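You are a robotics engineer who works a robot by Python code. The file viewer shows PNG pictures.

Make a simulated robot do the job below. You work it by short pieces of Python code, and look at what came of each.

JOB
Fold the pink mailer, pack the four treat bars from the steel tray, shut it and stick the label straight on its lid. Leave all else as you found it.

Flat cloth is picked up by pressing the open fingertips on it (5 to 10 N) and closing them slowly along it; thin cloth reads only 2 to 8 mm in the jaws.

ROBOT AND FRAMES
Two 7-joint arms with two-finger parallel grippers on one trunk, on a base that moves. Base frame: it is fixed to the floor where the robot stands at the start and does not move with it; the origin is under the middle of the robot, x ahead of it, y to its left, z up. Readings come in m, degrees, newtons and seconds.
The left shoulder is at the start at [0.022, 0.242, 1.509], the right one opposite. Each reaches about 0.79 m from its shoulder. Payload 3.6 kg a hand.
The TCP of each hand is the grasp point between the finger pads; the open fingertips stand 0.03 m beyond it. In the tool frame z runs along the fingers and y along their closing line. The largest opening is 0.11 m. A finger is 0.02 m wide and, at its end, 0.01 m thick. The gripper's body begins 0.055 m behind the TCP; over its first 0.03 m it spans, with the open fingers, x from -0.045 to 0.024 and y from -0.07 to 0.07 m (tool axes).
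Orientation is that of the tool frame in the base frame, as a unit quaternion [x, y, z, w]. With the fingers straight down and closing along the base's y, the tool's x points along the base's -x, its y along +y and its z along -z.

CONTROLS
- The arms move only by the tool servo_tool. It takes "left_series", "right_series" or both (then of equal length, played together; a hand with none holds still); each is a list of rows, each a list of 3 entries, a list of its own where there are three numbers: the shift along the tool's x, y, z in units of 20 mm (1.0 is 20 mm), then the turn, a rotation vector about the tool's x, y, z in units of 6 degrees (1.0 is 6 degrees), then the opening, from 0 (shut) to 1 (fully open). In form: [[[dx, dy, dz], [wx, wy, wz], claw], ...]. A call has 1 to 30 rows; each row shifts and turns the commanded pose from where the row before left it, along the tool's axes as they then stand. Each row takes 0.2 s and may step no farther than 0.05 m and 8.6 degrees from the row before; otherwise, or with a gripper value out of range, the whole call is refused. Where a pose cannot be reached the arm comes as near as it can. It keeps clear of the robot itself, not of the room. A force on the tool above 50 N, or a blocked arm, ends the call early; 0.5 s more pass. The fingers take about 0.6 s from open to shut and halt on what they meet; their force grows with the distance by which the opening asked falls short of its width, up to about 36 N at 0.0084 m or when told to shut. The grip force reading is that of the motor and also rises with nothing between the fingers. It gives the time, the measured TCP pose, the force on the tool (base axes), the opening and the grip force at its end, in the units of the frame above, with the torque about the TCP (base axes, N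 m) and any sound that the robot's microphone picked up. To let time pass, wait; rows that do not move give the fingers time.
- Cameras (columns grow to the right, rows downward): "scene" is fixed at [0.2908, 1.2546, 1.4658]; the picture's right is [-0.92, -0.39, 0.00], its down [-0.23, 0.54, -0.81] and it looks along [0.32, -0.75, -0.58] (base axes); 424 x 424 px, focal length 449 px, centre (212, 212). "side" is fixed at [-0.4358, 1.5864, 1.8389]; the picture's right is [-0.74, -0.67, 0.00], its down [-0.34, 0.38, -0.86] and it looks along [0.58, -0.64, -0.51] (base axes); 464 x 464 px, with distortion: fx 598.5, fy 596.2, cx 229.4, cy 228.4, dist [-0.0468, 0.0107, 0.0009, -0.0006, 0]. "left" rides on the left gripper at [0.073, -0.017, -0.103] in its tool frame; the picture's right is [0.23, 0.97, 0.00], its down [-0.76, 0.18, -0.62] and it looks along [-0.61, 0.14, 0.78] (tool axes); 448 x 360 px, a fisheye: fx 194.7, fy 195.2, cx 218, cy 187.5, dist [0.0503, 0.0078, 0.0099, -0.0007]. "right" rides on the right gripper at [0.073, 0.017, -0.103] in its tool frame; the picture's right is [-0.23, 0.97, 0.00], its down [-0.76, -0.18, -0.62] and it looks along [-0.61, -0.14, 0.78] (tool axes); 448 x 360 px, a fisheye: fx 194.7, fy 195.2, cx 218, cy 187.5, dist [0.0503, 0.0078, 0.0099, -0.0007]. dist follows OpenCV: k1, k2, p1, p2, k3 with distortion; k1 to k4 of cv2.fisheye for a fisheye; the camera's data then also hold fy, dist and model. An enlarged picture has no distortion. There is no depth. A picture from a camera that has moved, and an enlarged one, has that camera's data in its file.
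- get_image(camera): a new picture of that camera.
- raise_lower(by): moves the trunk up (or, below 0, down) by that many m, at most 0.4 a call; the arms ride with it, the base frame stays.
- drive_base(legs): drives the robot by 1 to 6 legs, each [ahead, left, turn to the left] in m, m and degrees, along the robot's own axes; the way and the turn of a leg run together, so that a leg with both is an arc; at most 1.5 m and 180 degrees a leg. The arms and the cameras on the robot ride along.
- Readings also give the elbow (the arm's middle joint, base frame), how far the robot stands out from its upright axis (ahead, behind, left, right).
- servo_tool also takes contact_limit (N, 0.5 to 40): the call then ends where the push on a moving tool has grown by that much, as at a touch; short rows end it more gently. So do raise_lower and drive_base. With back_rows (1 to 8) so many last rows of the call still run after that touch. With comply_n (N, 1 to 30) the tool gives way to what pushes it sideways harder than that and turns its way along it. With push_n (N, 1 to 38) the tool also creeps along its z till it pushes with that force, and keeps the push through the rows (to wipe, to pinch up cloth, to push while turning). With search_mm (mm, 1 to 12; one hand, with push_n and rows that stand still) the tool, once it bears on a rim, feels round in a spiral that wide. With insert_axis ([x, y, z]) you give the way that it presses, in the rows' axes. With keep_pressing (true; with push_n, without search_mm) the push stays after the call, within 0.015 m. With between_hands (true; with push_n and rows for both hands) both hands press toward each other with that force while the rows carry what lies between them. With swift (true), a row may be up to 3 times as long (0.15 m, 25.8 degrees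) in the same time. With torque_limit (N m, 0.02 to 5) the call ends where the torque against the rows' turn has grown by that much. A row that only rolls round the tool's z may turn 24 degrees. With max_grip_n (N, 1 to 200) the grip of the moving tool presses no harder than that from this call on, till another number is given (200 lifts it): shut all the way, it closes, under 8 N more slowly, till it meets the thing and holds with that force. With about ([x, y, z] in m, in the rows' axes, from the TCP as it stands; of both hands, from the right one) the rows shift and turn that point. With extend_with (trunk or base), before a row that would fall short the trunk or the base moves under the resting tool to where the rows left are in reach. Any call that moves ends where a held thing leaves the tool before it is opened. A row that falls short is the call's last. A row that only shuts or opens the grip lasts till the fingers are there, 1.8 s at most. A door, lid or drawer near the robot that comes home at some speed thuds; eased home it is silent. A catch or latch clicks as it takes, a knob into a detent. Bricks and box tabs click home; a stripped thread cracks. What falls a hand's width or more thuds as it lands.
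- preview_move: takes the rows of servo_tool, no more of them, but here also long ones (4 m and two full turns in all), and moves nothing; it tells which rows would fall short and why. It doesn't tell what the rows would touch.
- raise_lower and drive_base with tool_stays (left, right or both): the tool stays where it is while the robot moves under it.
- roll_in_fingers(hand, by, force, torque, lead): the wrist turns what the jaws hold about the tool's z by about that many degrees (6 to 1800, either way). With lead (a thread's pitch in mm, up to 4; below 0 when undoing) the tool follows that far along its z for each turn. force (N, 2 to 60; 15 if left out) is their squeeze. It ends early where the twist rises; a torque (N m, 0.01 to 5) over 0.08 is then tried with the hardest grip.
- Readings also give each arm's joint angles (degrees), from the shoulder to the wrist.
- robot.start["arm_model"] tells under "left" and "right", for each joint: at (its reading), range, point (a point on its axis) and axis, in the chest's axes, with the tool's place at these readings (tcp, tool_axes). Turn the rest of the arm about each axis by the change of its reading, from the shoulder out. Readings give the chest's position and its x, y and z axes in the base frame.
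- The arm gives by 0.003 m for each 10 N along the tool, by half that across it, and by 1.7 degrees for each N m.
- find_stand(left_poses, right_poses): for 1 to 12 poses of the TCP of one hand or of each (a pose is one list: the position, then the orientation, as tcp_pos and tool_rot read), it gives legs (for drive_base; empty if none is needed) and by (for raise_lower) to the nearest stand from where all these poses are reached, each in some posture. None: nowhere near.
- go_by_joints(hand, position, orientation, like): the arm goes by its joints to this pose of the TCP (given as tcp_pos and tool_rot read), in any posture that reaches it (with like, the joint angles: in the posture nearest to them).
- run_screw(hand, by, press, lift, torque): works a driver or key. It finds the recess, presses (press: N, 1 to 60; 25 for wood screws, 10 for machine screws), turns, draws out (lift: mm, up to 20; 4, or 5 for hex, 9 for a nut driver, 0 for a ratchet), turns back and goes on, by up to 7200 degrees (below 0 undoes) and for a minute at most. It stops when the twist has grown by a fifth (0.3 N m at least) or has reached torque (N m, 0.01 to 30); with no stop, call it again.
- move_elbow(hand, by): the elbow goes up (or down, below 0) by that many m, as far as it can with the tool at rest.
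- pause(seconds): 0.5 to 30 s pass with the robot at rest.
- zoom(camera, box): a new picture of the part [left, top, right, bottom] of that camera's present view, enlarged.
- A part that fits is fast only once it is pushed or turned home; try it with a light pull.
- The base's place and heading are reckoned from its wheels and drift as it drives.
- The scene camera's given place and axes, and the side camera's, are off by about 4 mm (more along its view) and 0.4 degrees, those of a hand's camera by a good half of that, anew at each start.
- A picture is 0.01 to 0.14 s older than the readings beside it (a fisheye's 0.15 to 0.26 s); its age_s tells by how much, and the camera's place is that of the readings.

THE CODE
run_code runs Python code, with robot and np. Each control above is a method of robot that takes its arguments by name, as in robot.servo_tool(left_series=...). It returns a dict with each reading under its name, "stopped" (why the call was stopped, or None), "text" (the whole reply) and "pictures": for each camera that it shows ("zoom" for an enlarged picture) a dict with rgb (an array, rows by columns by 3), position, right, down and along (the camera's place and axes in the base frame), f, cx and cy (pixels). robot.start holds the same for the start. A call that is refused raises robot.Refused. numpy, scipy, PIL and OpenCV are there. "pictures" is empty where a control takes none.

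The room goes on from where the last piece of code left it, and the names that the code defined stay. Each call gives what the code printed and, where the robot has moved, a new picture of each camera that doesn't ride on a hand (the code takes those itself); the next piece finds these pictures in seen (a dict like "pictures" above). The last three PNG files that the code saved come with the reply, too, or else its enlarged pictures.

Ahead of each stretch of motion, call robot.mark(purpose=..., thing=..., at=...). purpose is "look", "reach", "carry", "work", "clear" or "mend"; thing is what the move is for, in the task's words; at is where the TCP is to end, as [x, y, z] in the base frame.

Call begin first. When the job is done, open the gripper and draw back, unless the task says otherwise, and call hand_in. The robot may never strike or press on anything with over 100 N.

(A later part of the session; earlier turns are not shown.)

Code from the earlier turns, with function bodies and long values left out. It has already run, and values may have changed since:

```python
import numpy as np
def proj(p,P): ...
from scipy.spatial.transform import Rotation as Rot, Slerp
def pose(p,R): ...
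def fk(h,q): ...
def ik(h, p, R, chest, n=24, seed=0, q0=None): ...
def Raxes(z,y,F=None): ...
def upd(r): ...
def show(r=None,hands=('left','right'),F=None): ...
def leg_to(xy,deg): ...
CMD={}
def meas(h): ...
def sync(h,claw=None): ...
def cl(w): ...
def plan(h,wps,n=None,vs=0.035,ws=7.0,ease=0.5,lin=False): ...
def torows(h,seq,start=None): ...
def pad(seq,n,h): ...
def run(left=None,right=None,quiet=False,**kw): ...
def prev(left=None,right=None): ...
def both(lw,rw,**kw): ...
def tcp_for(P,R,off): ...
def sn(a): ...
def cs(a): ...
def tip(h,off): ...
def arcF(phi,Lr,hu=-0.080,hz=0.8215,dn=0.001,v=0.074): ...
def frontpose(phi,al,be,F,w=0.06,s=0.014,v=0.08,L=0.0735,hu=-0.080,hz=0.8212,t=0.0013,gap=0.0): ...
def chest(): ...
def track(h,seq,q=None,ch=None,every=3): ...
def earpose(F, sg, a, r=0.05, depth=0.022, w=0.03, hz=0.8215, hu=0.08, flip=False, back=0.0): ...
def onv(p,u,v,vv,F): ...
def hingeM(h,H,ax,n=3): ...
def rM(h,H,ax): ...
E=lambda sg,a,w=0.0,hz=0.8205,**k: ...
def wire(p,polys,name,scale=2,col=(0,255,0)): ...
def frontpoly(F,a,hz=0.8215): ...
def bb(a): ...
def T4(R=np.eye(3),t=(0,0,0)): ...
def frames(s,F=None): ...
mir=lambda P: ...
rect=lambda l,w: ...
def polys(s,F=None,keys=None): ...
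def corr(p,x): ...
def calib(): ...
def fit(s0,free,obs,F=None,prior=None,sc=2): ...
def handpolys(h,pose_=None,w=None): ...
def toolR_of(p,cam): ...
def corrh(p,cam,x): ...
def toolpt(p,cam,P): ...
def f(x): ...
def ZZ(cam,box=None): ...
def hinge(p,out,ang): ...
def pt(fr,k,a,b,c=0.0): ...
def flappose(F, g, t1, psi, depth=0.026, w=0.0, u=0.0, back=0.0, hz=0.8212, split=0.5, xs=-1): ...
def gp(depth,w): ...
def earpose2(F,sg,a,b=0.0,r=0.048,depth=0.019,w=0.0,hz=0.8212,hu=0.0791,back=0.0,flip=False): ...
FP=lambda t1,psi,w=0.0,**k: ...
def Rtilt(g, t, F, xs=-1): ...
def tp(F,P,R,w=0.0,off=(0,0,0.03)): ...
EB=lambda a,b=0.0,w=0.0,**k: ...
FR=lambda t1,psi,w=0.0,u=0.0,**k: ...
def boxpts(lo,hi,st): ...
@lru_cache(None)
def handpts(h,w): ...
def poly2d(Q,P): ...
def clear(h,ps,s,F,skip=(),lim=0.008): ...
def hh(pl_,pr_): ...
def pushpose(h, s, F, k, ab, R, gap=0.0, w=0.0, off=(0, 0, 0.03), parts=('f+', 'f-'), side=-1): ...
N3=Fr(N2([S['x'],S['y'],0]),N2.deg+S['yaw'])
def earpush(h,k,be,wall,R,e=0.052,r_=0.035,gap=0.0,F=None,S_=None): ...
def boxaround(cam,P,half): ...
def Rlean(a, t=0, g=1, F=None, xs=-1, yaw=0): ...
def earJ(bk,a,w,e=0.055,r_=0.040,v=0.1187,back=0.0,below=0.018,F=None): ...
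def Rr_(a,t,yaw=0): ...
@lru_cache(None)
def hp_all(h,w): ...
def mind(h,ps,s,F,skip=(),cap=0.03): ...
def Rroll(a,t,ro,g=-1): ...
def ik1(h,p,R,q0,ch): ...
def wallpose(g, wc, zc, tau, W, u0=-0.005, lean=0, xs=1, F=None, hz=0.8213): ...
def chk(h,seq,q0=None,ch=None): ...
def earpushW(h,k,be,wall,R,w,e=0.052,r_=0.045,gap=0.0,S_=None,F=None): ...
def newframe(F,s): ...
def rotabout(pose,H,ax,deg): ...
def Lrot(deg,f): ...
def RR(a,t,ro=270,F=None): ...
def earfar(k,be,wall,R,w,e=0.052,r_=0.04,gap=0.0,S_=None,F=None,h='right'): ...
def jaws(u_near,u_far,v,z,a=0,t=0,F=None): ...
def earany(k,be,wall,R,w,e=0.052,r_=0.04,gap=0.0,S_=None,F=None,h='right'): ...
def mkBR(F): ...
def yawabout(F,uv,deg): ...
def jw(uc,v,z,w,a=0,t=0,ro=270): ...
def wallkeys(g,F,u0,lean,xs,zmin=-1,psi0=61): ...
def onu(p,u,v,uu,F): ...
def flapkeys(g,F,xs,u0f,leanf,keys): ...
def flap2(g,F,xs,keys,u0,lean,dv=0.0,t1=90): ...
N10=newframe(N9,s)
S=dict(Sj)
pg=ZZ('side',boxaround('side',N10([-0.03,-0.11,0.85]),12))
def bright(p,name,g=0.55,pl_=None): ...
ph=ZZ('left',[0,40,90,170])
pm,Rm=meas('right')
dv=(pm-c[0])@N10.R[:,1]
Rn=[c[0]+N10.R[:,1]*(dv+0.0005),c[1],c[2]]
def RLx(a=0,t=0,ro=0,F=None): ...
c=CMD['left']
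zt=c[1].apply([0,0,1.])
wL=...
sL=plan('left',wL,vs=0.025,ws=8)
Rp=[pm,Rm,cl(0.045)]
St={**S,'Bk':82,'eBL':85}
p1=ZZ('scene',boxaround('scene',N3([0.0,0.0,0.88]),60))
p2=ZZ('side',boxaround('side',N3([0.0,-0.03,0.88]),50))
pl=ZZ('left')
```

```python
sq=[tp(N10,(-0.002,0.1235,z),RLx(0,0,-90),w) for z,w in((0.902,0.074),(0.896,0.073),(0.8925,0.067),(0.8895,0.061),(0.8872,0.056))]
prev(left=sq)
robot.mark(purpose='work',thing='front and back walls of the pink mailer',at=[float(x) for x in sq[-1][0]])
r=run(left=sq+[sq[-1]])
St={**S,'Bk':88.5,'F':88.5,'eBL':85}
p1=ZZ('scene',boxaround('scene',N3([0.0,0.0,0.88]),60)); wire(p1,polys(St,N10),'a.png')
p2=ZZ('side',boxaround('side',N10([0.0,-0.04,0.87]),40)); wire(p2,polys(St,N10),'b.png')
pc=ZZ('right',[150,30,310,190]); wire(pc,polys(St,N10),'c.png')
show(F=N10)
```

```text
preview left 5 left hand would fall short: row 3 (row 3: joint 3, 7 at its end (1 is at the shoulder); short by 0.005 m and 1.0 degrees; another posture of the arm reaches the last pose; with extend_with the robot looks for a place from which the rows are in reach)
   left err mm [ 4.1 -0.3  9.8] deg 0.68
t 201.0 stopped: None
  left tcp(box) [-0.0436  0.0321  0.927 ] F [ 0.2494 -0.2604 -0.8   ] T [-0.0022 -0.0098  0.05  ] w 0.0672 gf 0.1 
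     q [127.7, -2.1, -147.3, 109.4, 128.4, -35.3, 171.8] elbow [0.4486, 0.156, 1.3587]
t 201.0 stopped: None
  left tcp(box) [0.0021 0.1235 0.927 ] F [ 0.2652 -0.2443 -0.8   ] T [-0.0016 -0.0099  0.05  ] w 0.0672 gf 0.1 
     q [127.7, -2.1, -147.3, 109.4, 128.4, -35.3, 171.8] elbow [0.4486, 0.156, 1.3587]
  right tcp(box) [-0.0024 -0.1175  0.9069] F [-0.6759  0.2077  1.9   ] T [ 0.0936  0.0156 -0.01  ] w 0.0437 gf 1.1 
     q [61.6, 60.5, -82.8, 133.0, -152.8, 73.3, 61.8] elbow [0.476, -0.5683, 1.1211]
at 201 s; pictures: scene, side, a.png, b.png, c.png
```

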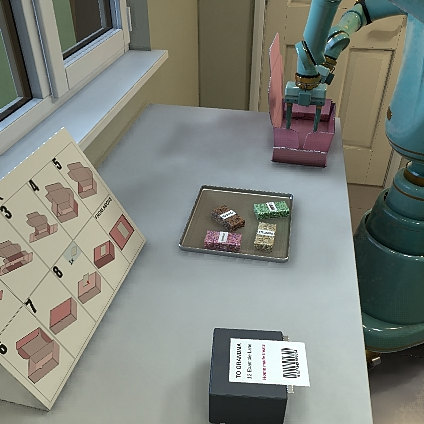

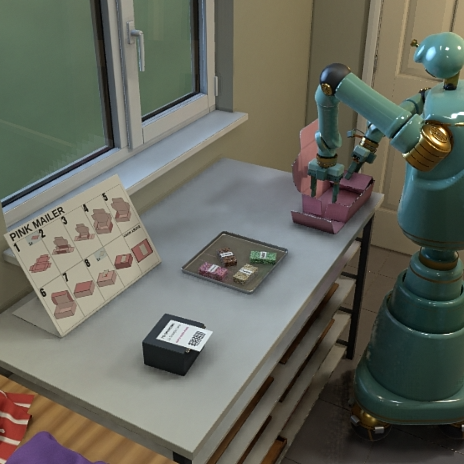

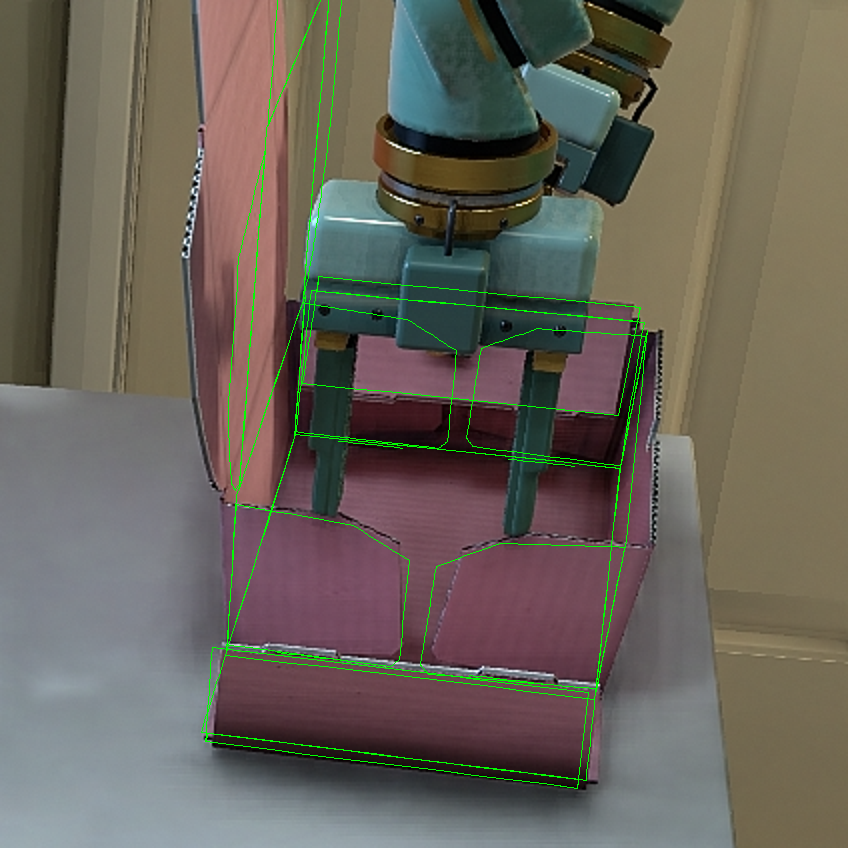

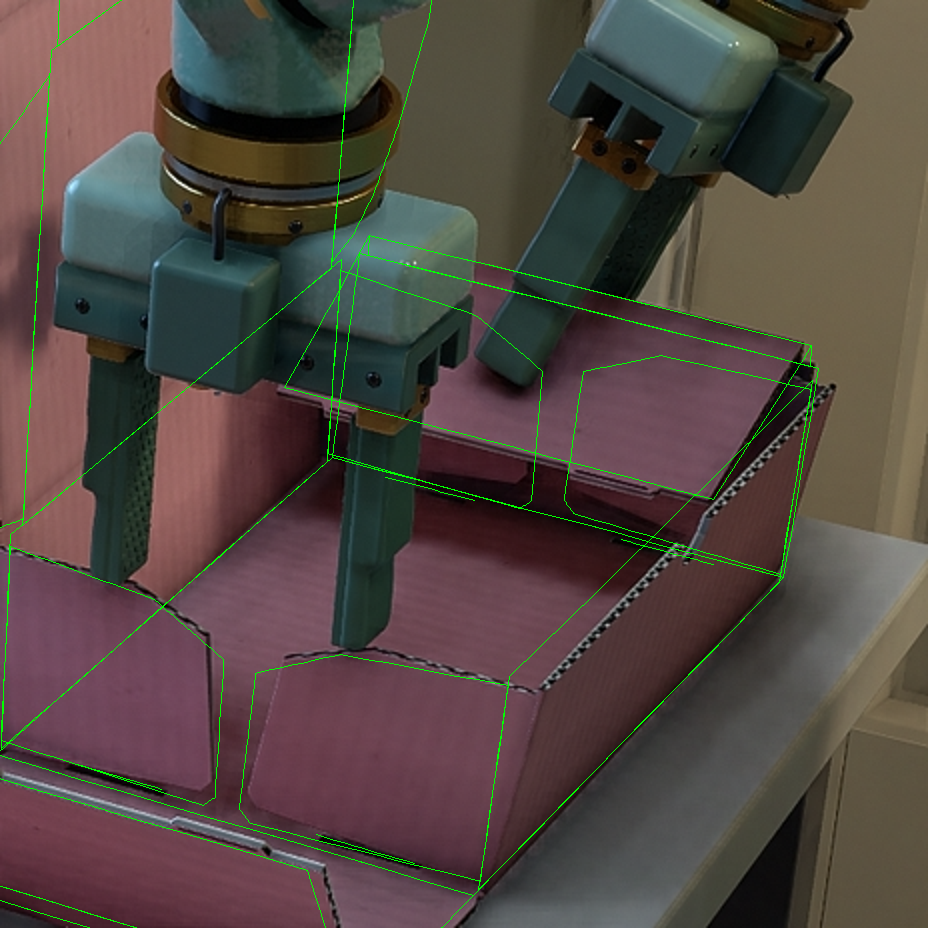

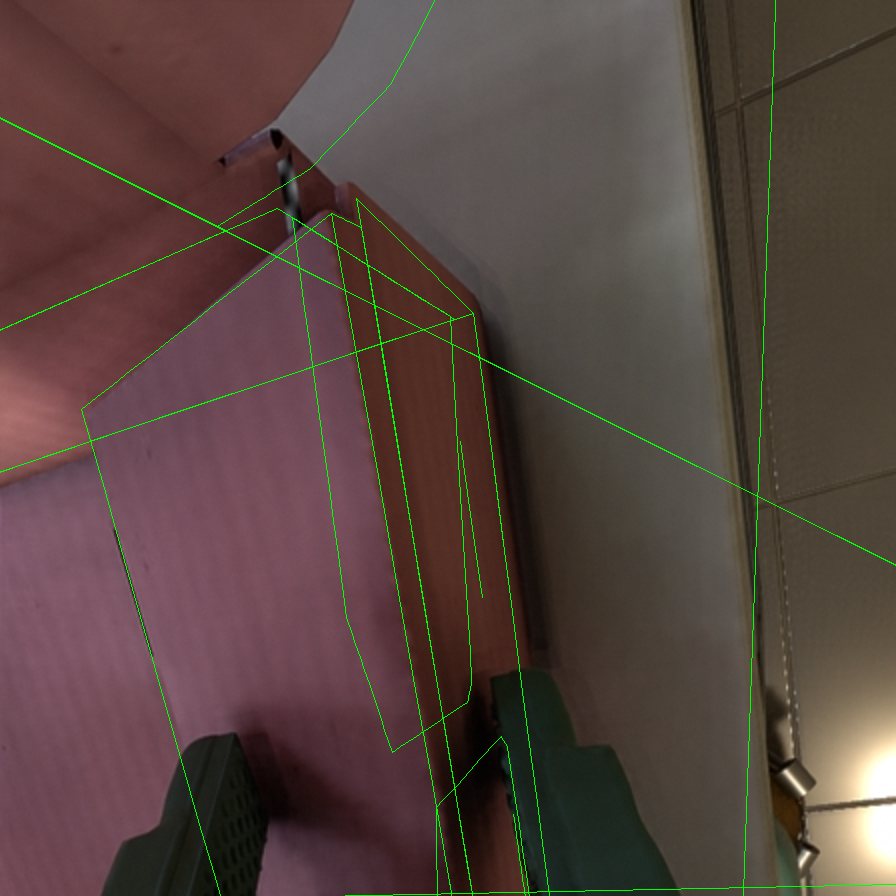

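```python
print(r['text'][:700])
sync('left',cl(0.067))
for t,ro in((0,-82),(6,-90),(6,-84),(10,-85),(10,-90),(8,-82)):
    x=tp(N10,(-0.002,0.1245,0.886),RLx(0,t,ro),0.056); print(t,ro,chk('left',[x]),end=' '); prev(left=plan('left',[x],n=3))
```

```text
t: 201.0
left_tcp_pos: [0.5347, 0.0231, 0.927]
left_tool_rot: [0.758, -0.652, -0.001, 0.005]
left_force: [0.3, -0.2, -0.8]
left_ft_torque: [0.0, -0.01, 0.05]
left_gripper_width: 0.0672
left_finger_force: 0.1
left_joint angles: [127.7, -2.1, -147.3, 109.4, 128.4, -35.3, 171.8]
left_elbow: [0.4486, 0.156, 1.3587]
left hand out of reach, approached as far as the arm can: row 3 (row 3: joint 3, 7 at its end (1 is at the shoulder); short by 0.005 m and 1.0 degrees)
right_tcp_pos: [0.5677, -0.2157, 0.9069]
right_tool_rot: [0.973, 0.062, 0.135, -0.179]
right_force: [-0.7, 0.1, 1.9]
right_ft_torque: [0.09, 0.03, -0.01]
right_gripper_width: 0.0437
right_finger_force: 1.1
right_joint angles: [61.6, 60
0 -82 [([126, -2, -147, 110, 123, -35, 169], 0.0, 0)] preview left 3 every row is in reach
6 -90 [([125, 3, -147, 111, 121, -31, 172], 0.014, 0)] preview left 3 every row is in reach
6 -84 [([125, 3, -147, 112, 118, -30, 169], 0.0, 0)] preview left 3 every row is in reach
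10 -85 [([124, 7, -147, 113, 116, -27, 168], 0.0, 0)] preview left 3 every row is in reach
10 -90 [([124, 7, -147, 113, 117, -27, 172], 0.003, 0)] preview left 3 every row is in reach
8 -82 [([124, 5, -147, 112, 117, -29, 166], 0.0, 0)] preview left 3 every row is in reach
at 201 s; pictures: scene, side
```

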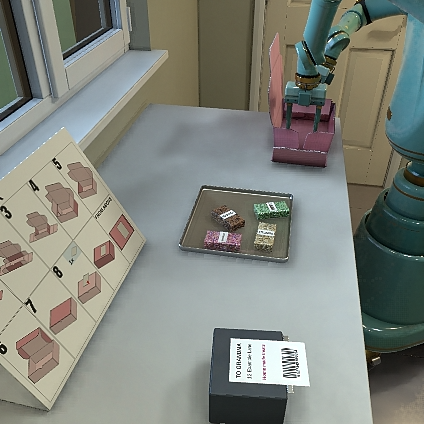

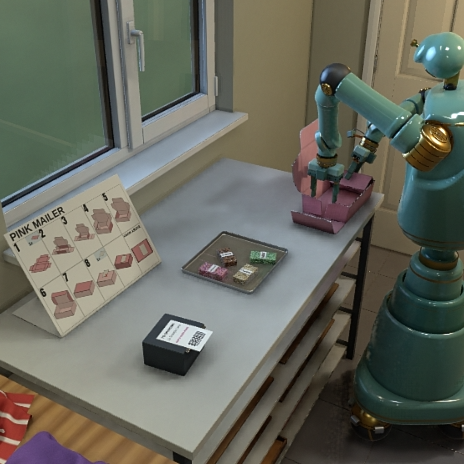

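```python
sq=[tp(N10,(0.0,0.1248,z),RLx(0,t,ro),w) for z,w,t,ro in((0.8968,0.0672,3,-86),(0.894,0.0672,4,-84),(0.891,0.061,4,-84),(0.8885,0.056,4,-84))]
pv=robot.preview_move(left_series=torows('left',sq)); print(pv['text'])
if 'every row' in pv['text']:
    r=run(left=sq+[sq[-1]])
    St={**S,'Bk':88.5,'F':88.5,'eBL':85}
    p1=ZZ('scene',boxaround('scene',N3([0.0,0.0,0.88]),60)); wire(p1,polys(St,N10),'a.png')
    p2=ZZ('side',boxaround('side',N10([0.0,-0.04,0.87]),40)); wire(p2,polys(St,N10),'b.png')
    pc=ZZ('right',[150,30,310,190]); wire(pc,polys(St,N10),'c.png')
    show(F=N10)
```

```text
every row is in reach
   left err mm [-0.  -0.6  4.6] deg 0.39
t 202.2 stopped: None
  left tcp(box) [-0.0455  0.035   0.923 ] F [-2.8411  1.9643 14.5   ] T [ 0.0249 -0.1182 -0.03  ] w 0.0551 gf 0.2 
     q [126.7, 1.8, -146.8, 111.6, 122.2, -32.4, 167.8] elbow [0.4445, 0.1758, 1.3519]
t 202.2 stopped: None
  left tcp(box) [0.     0.1263 0.923 ] F [-2.9587  1.7822 14.5   ] T [ 0.0323 -0.1164 -0.03  ] w 0.0551 gf 0.2 
     q [126.7, 1.8, -146.8, 111.6, 122.2, -32.4, 167.8] elbow [0.4445, 0.1758, 1.3519]
  right tcp(box) [-0.0018 -0.118   0.9058] F [ 0.1874 -0.7382  2.1   ] T [ 0.0104 -0.0624  0.03  ] w 0.0437 gf 0.9 
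     q [61.8, 60.6, -82.7, 133.3, -152.8, 73.6, 61.8] elbow [0.4749, -0.5673, 1.1194]
at 202 s; pictures: scene, side, a.png, b.png, c.png
```

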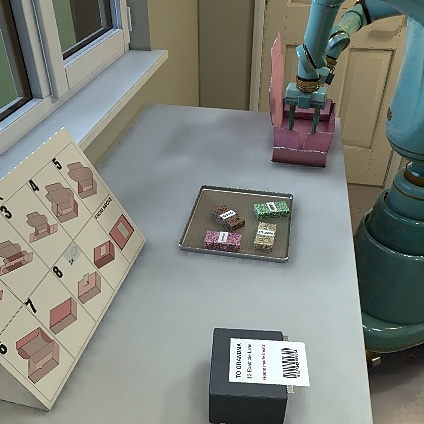

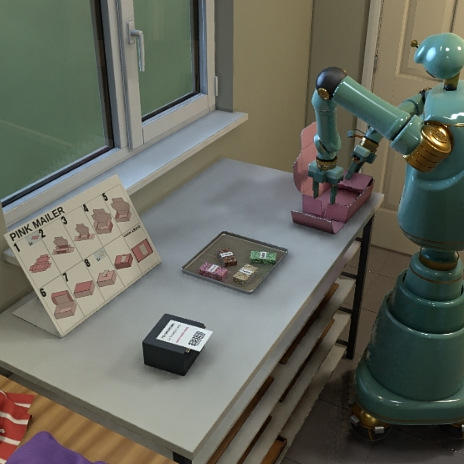

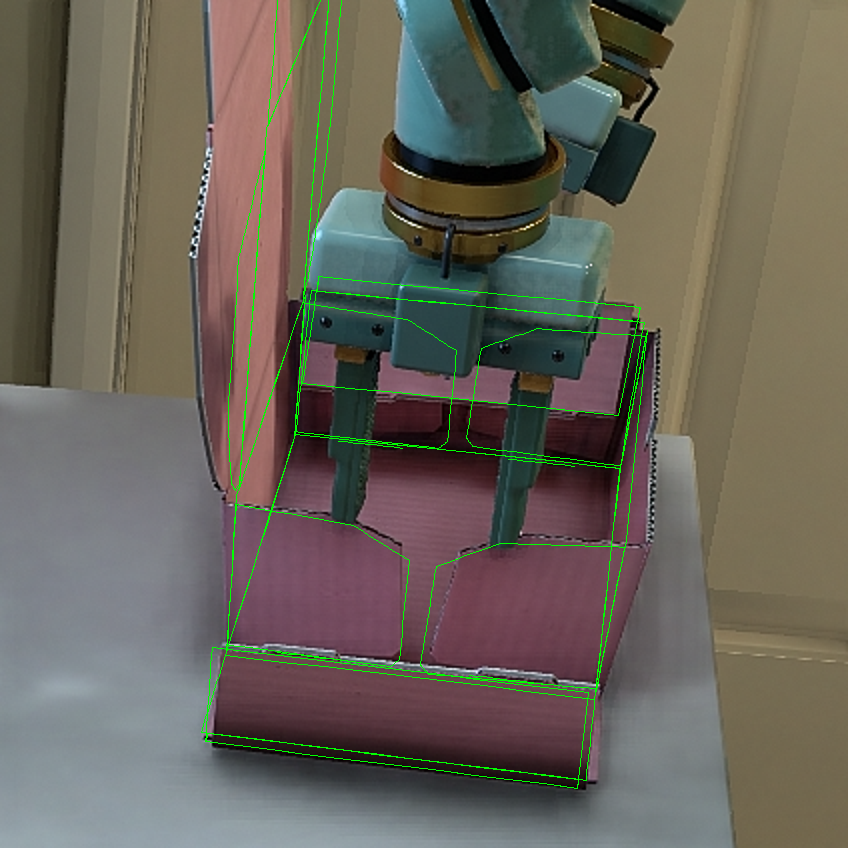

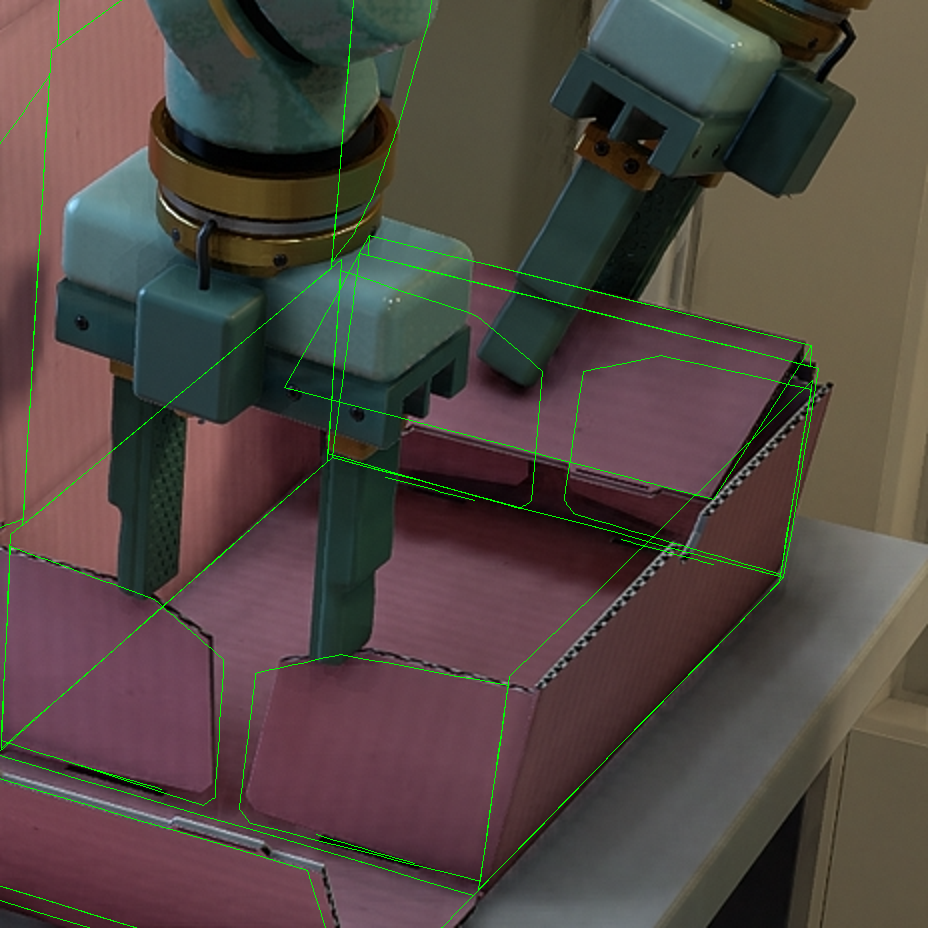

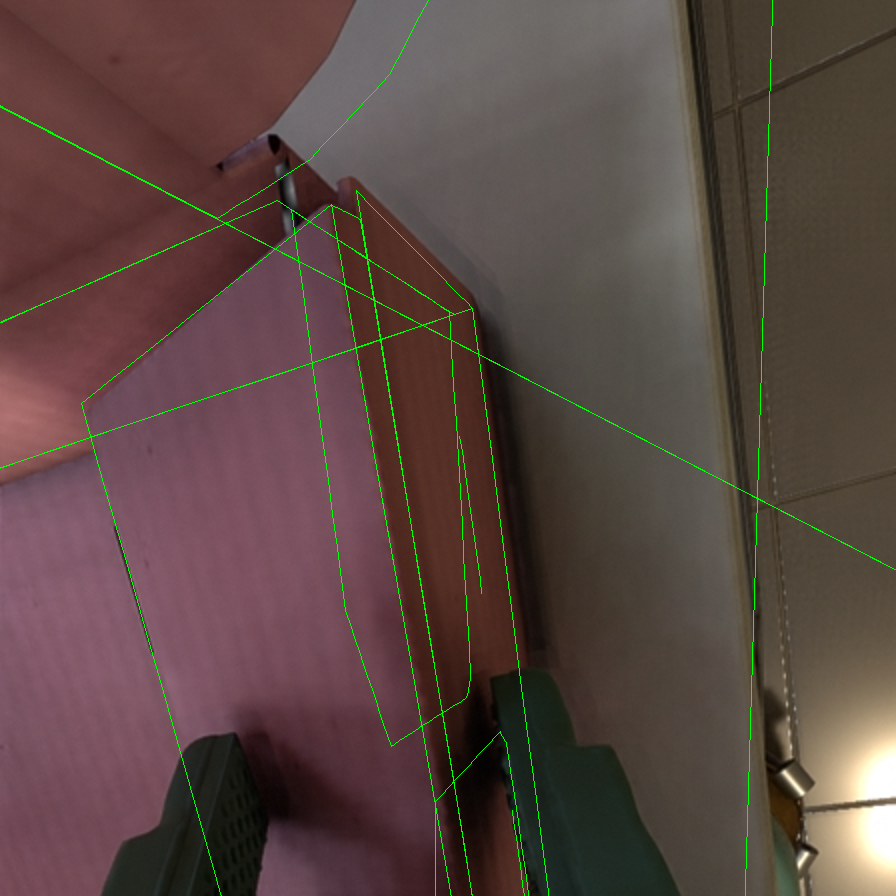

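```python
sq=[tp(N10,(0.0,0.1248,z),RLx(0,4,-84),w) for z,w in((0.8882,0.051),(0.8872,0.046),(0.8860,0.041))]
r=run(left=sq+[sq[-1]])
p1=ZZ('scene',boxaround('scene',N3([0.0,0.0,0.88]),60)); wire(p1,polys(St,N10),'a.png')
p2=ZZ('side',boxaround('side',N10([0.0,-0.04,0.87]),40)); wire(p2,polys(St,N10),'b.png')
pc=ZZ('right',[150,30,310,190]); wire(pc,polys(St,N10),'c.png')
show(F=N10)
```

```text
left err mm [ 1.1 -1.1  3.8] deg 0.54
t 203.2 stopped: None
  left tcp(box) [-0.0443  0.0345  0.9197] F [-1.041   0.8464 11.1   ] T [ 0.0065 -0.0629  0.01  ] w 0.0402 gf 0.0 
     q [125.4, 2.1, -146.4, 111.2, 119.9, -33.2, 169.9] elbow [0.4481, 0.181, 1.347]
t 203.2 stopped: None
  left tcp(box) [0.0012 0.1259 0.9197] F [-1.092   0.7795 11.1   ] T [ 0.0104 -0.0624  0.01  ] w 0.0402 gf 0.0 
     q [125.4, 2.1, -146.4, 111.2, 119.9, -33.2, 169.9] elbow [0.4481, 0.181, 1.347]
  right tcp(box) [-0.0016 -0.1179  0.906 ] F [ 0.364  -0.2598  1.3   ] T [0.0016 0.0099 0.02  ] w 0.0437 gf 1.0 
     q [61.6, 60.5, -82.8, 133.0, -152.9, 73.4, 61.8] elbow [0.4746, -0.5671, 1.1189]
at 203 s; pictures: scene, side, a.png, b.png, c.png
```

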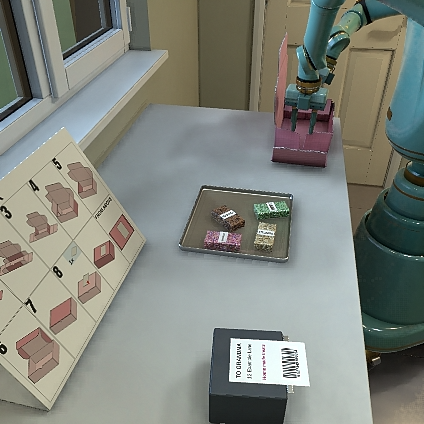

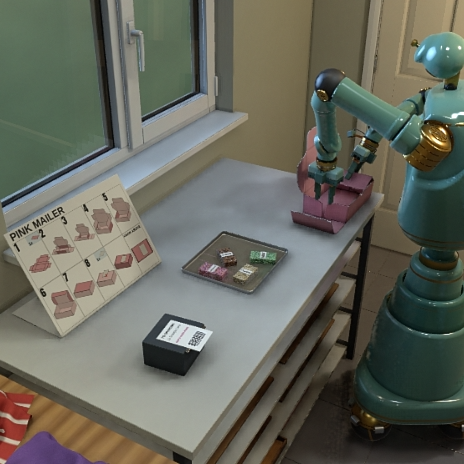

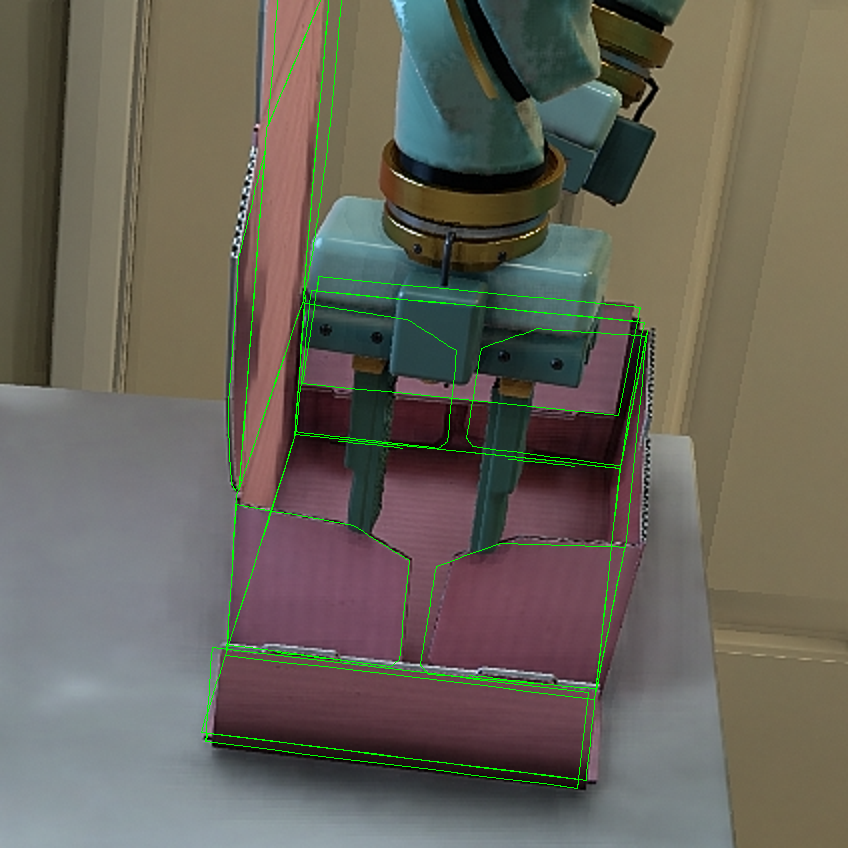

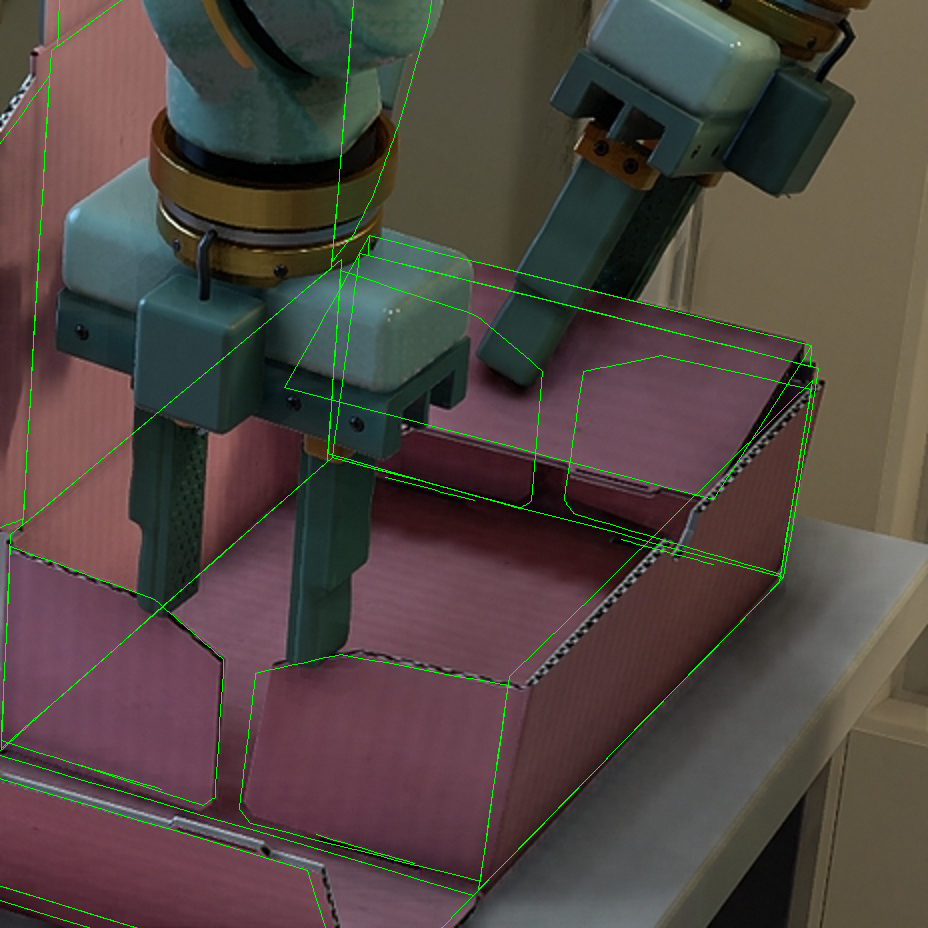

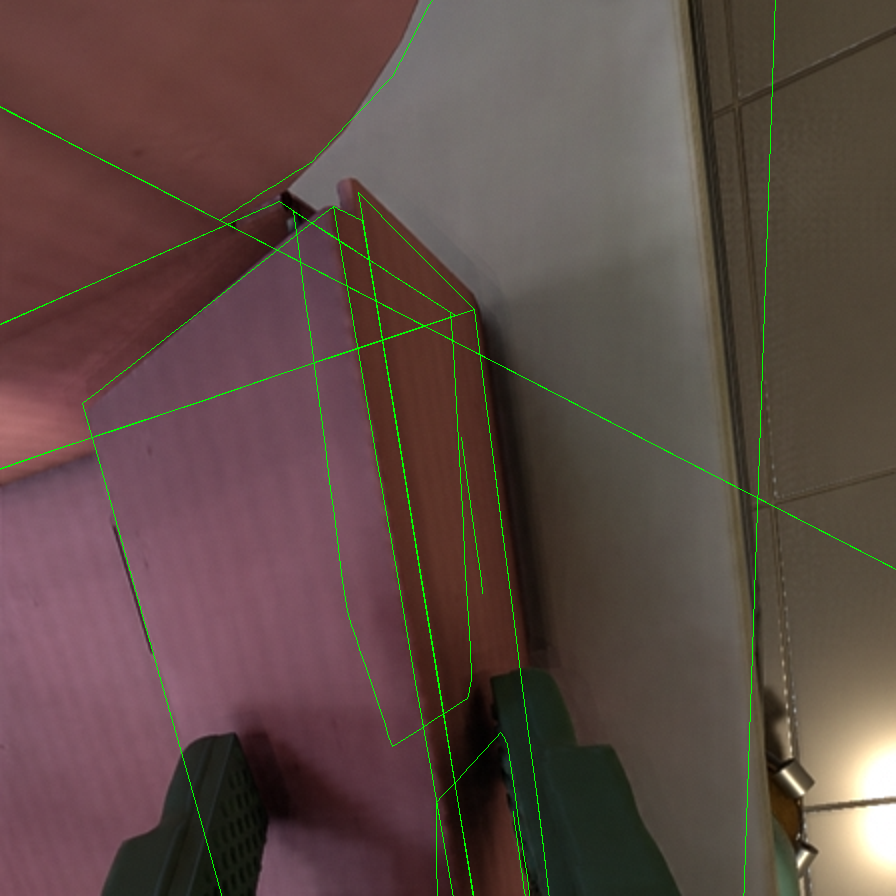

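```python
c=CMD['left']; Rn=RLx(4.2,5,-80.5)
sy=np.sign(c[1].as_matrix()[:,1]@N10.R[:,0]); Pfar=c[0]+c[1].apply([0,sy*(0.041/2+0.005),0.03])
w2=0.0362; x=[tcp_for(Pfar+[0,0,-0.0003],Rn,(0,sy*(w2/2+0.005),0.03)),Rn,cl(w2)]
sq=plan('left',[x],n=3); sq=[[a,b,cl(w2)] for a,b,_ in sq]
pv=robot.preview_move(left_series=torows('left',sq)); print(pv['text'])
if 'every row' in pv['text']:
    r=run(left=sq+[sq[-1]])
    p1=ZZ('scene',boxaround('scene',N3([0.0,0.0,0.88]),60)); wire(p1,polys(St,N10),'a.png')
    p2=ZZ('side',boxaround('side',N10([0.0,-0.04,0.87]),40)); wire(p2,polys(St,N10),'b.png')
    pc=ZZ('right',[150,30,310,190]); wire(pc,polys(St,N10),'c.png')
    show(F=N10)
```

```text
left hand would fall short: row 3 (row 3: joint 3, 7 at its end (1 is at the shoulder); short by 0.003 m and 2.0 degrees; another posture of the arm reaches the last pose; with extend_with the robot looks for a place from which the rows are in reach)
at 203 s; pictures: scene, side
```

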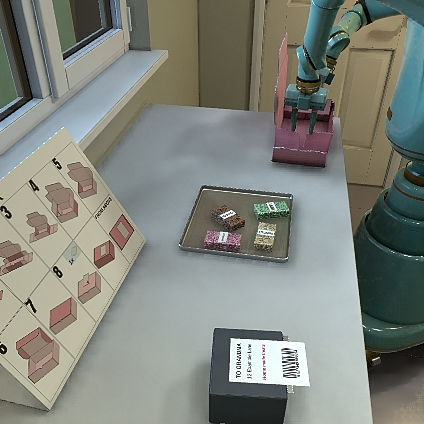

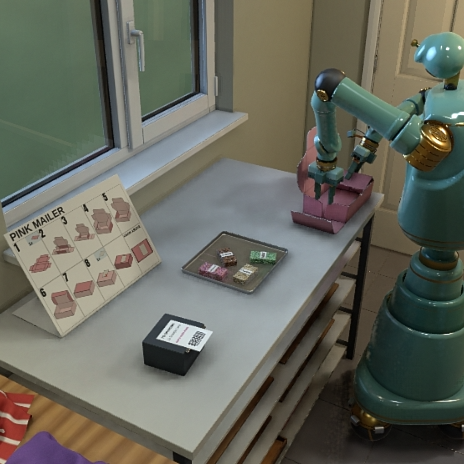

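```python
Pnear=c[0]+c[1].apply([0,-sy*(0.041/2+0.005),0.03])
for t,ro in((5,-77),(7,-76),(8,-73)):
    Rn=RLx(4.0,t,ro); w2=0.037
    x=[tcp_for(Pnear+N10.R@[0.0046,0.0005,-0.0036],Rn,(0,-sy*(w2/2+0.005),0.03)),Rn,cl(w2)]
    print(N10.R.T@(x[0]+Rn.apply([0,sy*(w2/2+0.005),0.03])-Pfar))
    sq=plan('left',[x],n=3); sq=[[a,b,cl(w2)] for a,b,_ in sq]
    pv=robot.preview_move(left_series=torows('left',sq)); print(t,ro,pv['text'][:90],chk('left',[x]))
```

```text
[-0.0005 -0.0047  0.0001]
5 -77 every row is in reach [([125, 2, -147, 113, 108, -30, 172], 0.009, 0)]
[-0.0007 -0.0055  0.0006]
7 -76 every row is in reach [([125, 4, -147, 114, 105, -28, 172], 0.003, 0)]
[-0.0014 -0.0078  0.0011]
8 -73 every row is in reach [([124, 4, -147, 114, 103, -27, 170], 0.0, 0)]
at 203 s; pictures: scene, side
```

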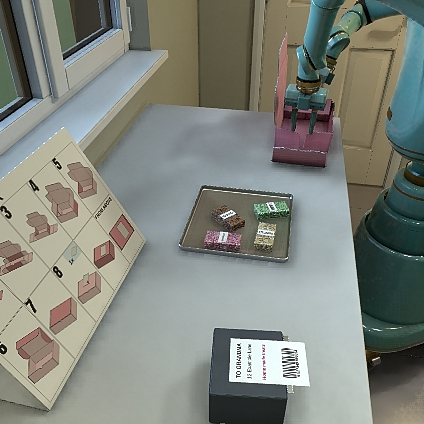

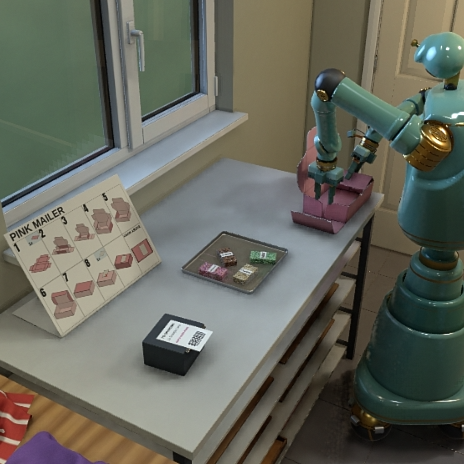

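```python
Rn=RLx(3.6,7,-75); w2=0.037
x=[tcp_for(Pnear+N10.R@[0.0046,0.001,-0.0036],Rn,(0,-sy*(w2/2+0.005),0.03)),Rn,cl(w2)]
sq=plan('left',[x],n=3); sq=[[a,b,cl(w2)] for a,b,_ in sq]
pv=robot.preview_move(left_series=torows('left',sq)); print(pv['text'])
if 'every row' in pv['text']:
    r=run(left=sq+[sq[-1]])
    p1=ZZ('scene',boxaround('scene',N3([0.0,0.0,0.88]),60)); wire(p1,polys(St,N10),'a.png')
    p2=ZZ('side',boxaround('side',N10([0.0,-0.04,0.87]),40)); wire(p2,polys(St,N10),'b.png')
    pc=ZZ('right',[150,30,310,190]); wire(pc,polys(St,N10),'c.png')
    show(F=N10)
```

```text
every row is in reach
   left err mm [-0.4  0.2  4.4] deg 0.34
t 204.4 stopped: None
  left tcp(box) [-0.046   0.035   0.9185] F [1.2479 1.4638 9.6   ] T [ 0.0011 -0.0412  0.01  ] w 0.0365 gf 0.2 
     q [125.2, 3.8, -146.7, 114.3, 105.6, -28.7, 171.1] elbow [0.4448, 0.1894, 1.3463]
t 204.4 stopped: None
  left tcp(box) [-0.0005  0.1262  0.9185] F [1.1536 1.5392 9.6   ] T [ 0.0037 -0.0411  0.01  ] w 0.0365 gf 0.2 
     q [125.2, 3.8, -146.7, 114.3, 105.6, -28.7, 171.1] elbow [0.4448, 0.1894, 1.3463]
  right tcp(box) [-0.0014 -0.1179  0.9058] F [0.6394 0.203  0.8   ] T [ 0.0312  0.0052 -0.01  ] w 0.0437 gf 1.1 
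     q [61.6, 60.5, -82.9, 133.0, -152.8, 73.4, 61.8] elbow [0.4746, -0.5671, 1.1189]
at 204 s; pictures: scene, side, a.png, b.png, c.png
```

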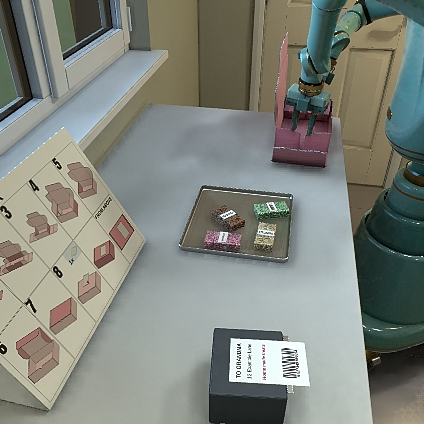

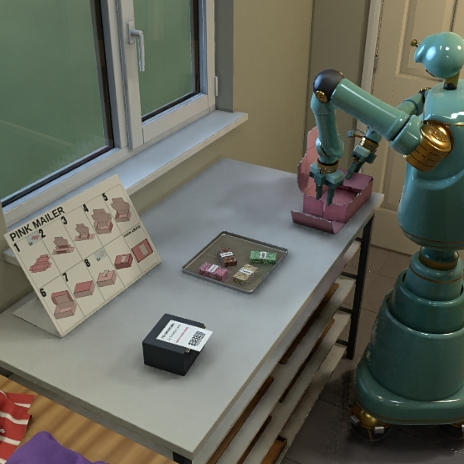

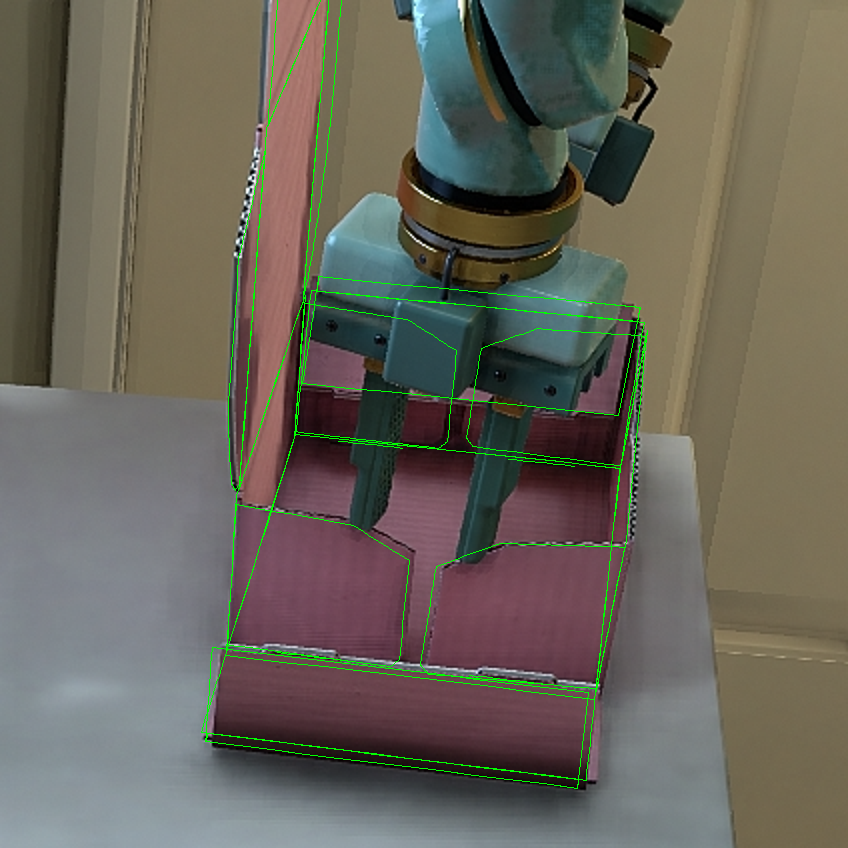

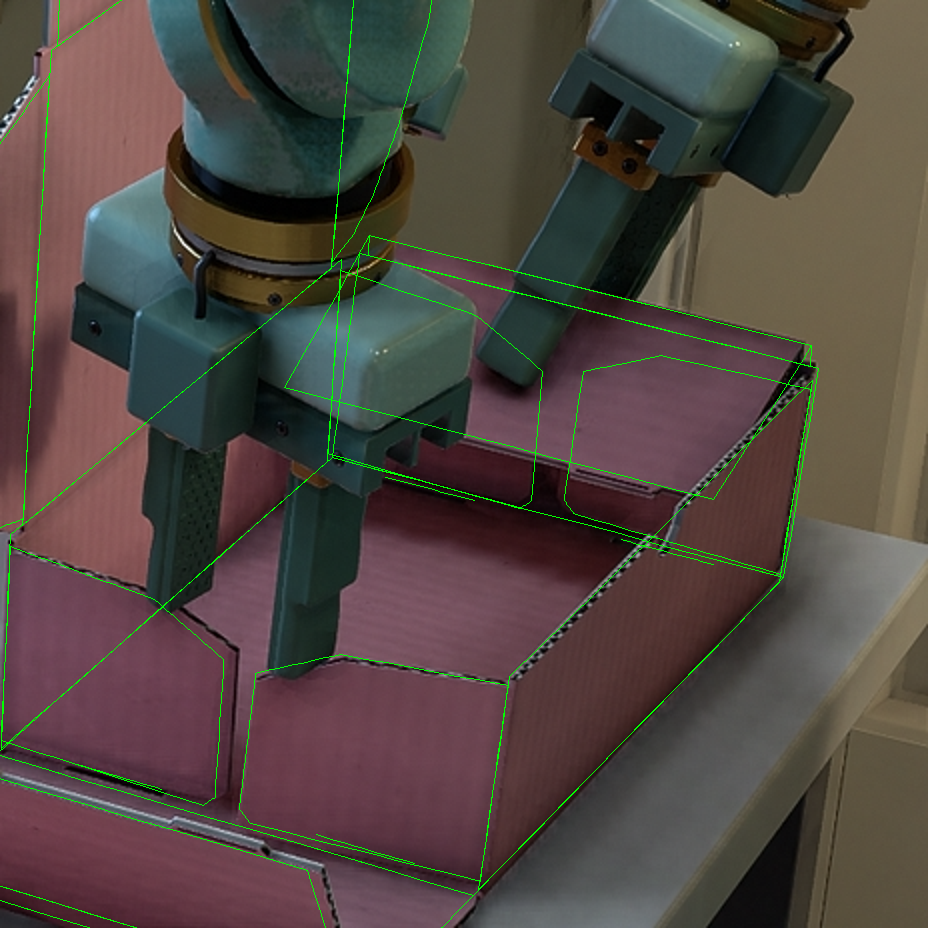

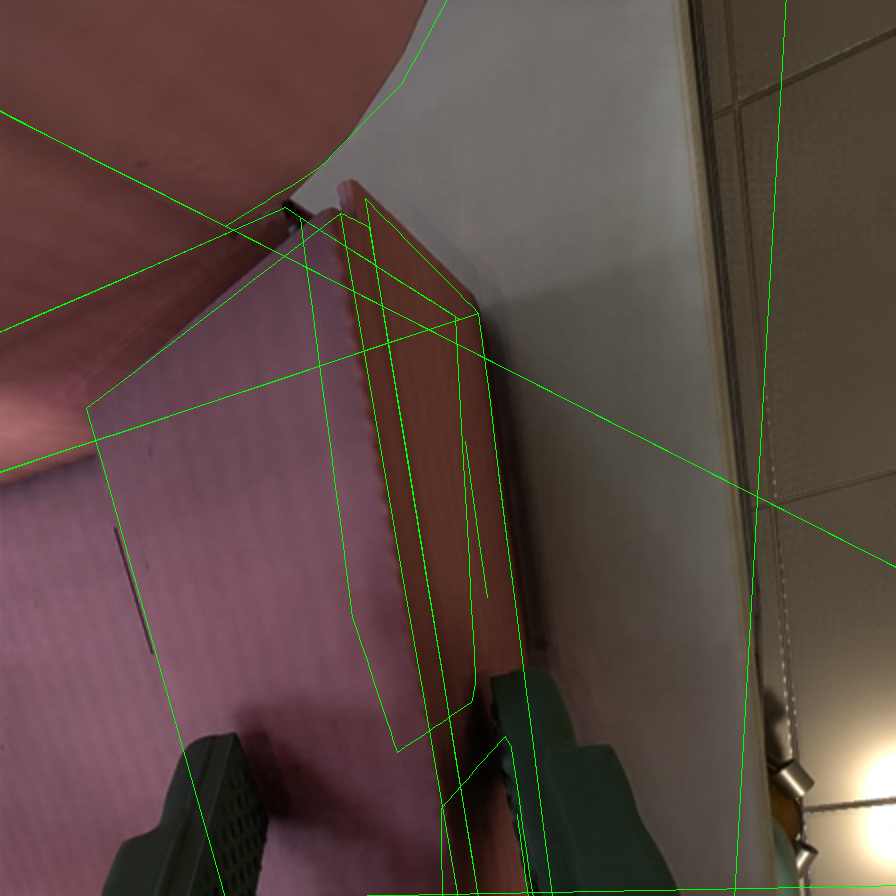

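```python
S.update(Bk=88.3,F=88,eBL=90)
pm,Rm=meas('right'); print('outer tip',N10.inv(pm+Rm.apply([0,0.0219,0.03])),'inner',N10.inv(pm+Rm.apply([0,-0.0219,0.03])), (pm-CMD['right'][0])@N10.R)
kf=flap2(-1,N10,1,[(206,.044,.049),(213,.047,.044),(220,.050,.039)],0.005,17,dv=-0.0012)
for x in kf: print(N10.inv(x[0]).round(3),'W %.3f'%(x[2]*.11),'tau %.0f'%np.degrees(np.arcsin((x[1].as_matrix()[:,1]@N10.R)[2])))
kf=[[a,b,cl(0.0437)] for a,b,_ in kf[:2]]+[[kf[2][0],kf[2][1],cl(0.040)]]
robot.mark(purpose='work',thing='right inner flap of the pink mailer',at=[float(x) for x in kf[-1][0]])
r=run(right=kf+[kf[-1]])
St={**S,'R1':90,'R2':10,'R3':120}
p2=ZZ('side',boxaround('side',N10([0.0,-0.1,0.87]),25)); wire(p2,polys(St,N10),'b.png')
pc=ZZ('right',[150,30,310,190]); wire(pc,polys(St,N10),'c.png')
show(F=N10)
```

```text
outer tip [ 0.0079 -0.1289  0.8716] inner [ 0.007  -0.0876  0.886 ] [ 0.0018  0.0028 -0.0016]
[-0.004 -0.113  0.904] W 0.043 tau -17
[-0.004 -0.112  0.899] W 0.043 tau -15
[-0.004 -0.111  0.893] W 0.041 tau -13
   right err mm [ 0.4  1.9 -0.7] deg 0.67
t 205.8 stopped: None
  right tcp(box) [-0.0638 -0.2001  0.8922] F [ 0.5195 -3.1891  3.4   ] T [-0.089  -0.0314  0.03  ] w 0.0403 gf 2.2 
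     q [63.5, 54.1, -86.7, 131.4, -160.8, 84.3, 62.9] elbow [0.4918, -0.5395, 1.1075]
t 205.8 stopped: None
  left tcp(box) [-0.0005  0.1257  0.9188] F [ 1.071 -0.27  10.3  ] T [ 0.0135 -0.0426 -0.04  ] w 0.0369 gf 0.1 
     q [125.2, 3.9, -146.6, 114.3, 105.8, -28.8, 170.8] elbow [0.4448, 0.1894, 1.3463]
  right tcp(box) [-0.0035 -0.1095  0.8922] F [ 0.7184 -3.1502  3.4   ] T [-0.0868 -0.0369  0.03  ] w 0.0403 gf 2.2 
     q [63.5, 54.1, -86.7, 131.4, -160.8, 84.3, 62.9] elbow [0.4918, -0.5395, 1.1075]
at 206 s; pictures: scene, side, b.png, c.png
```

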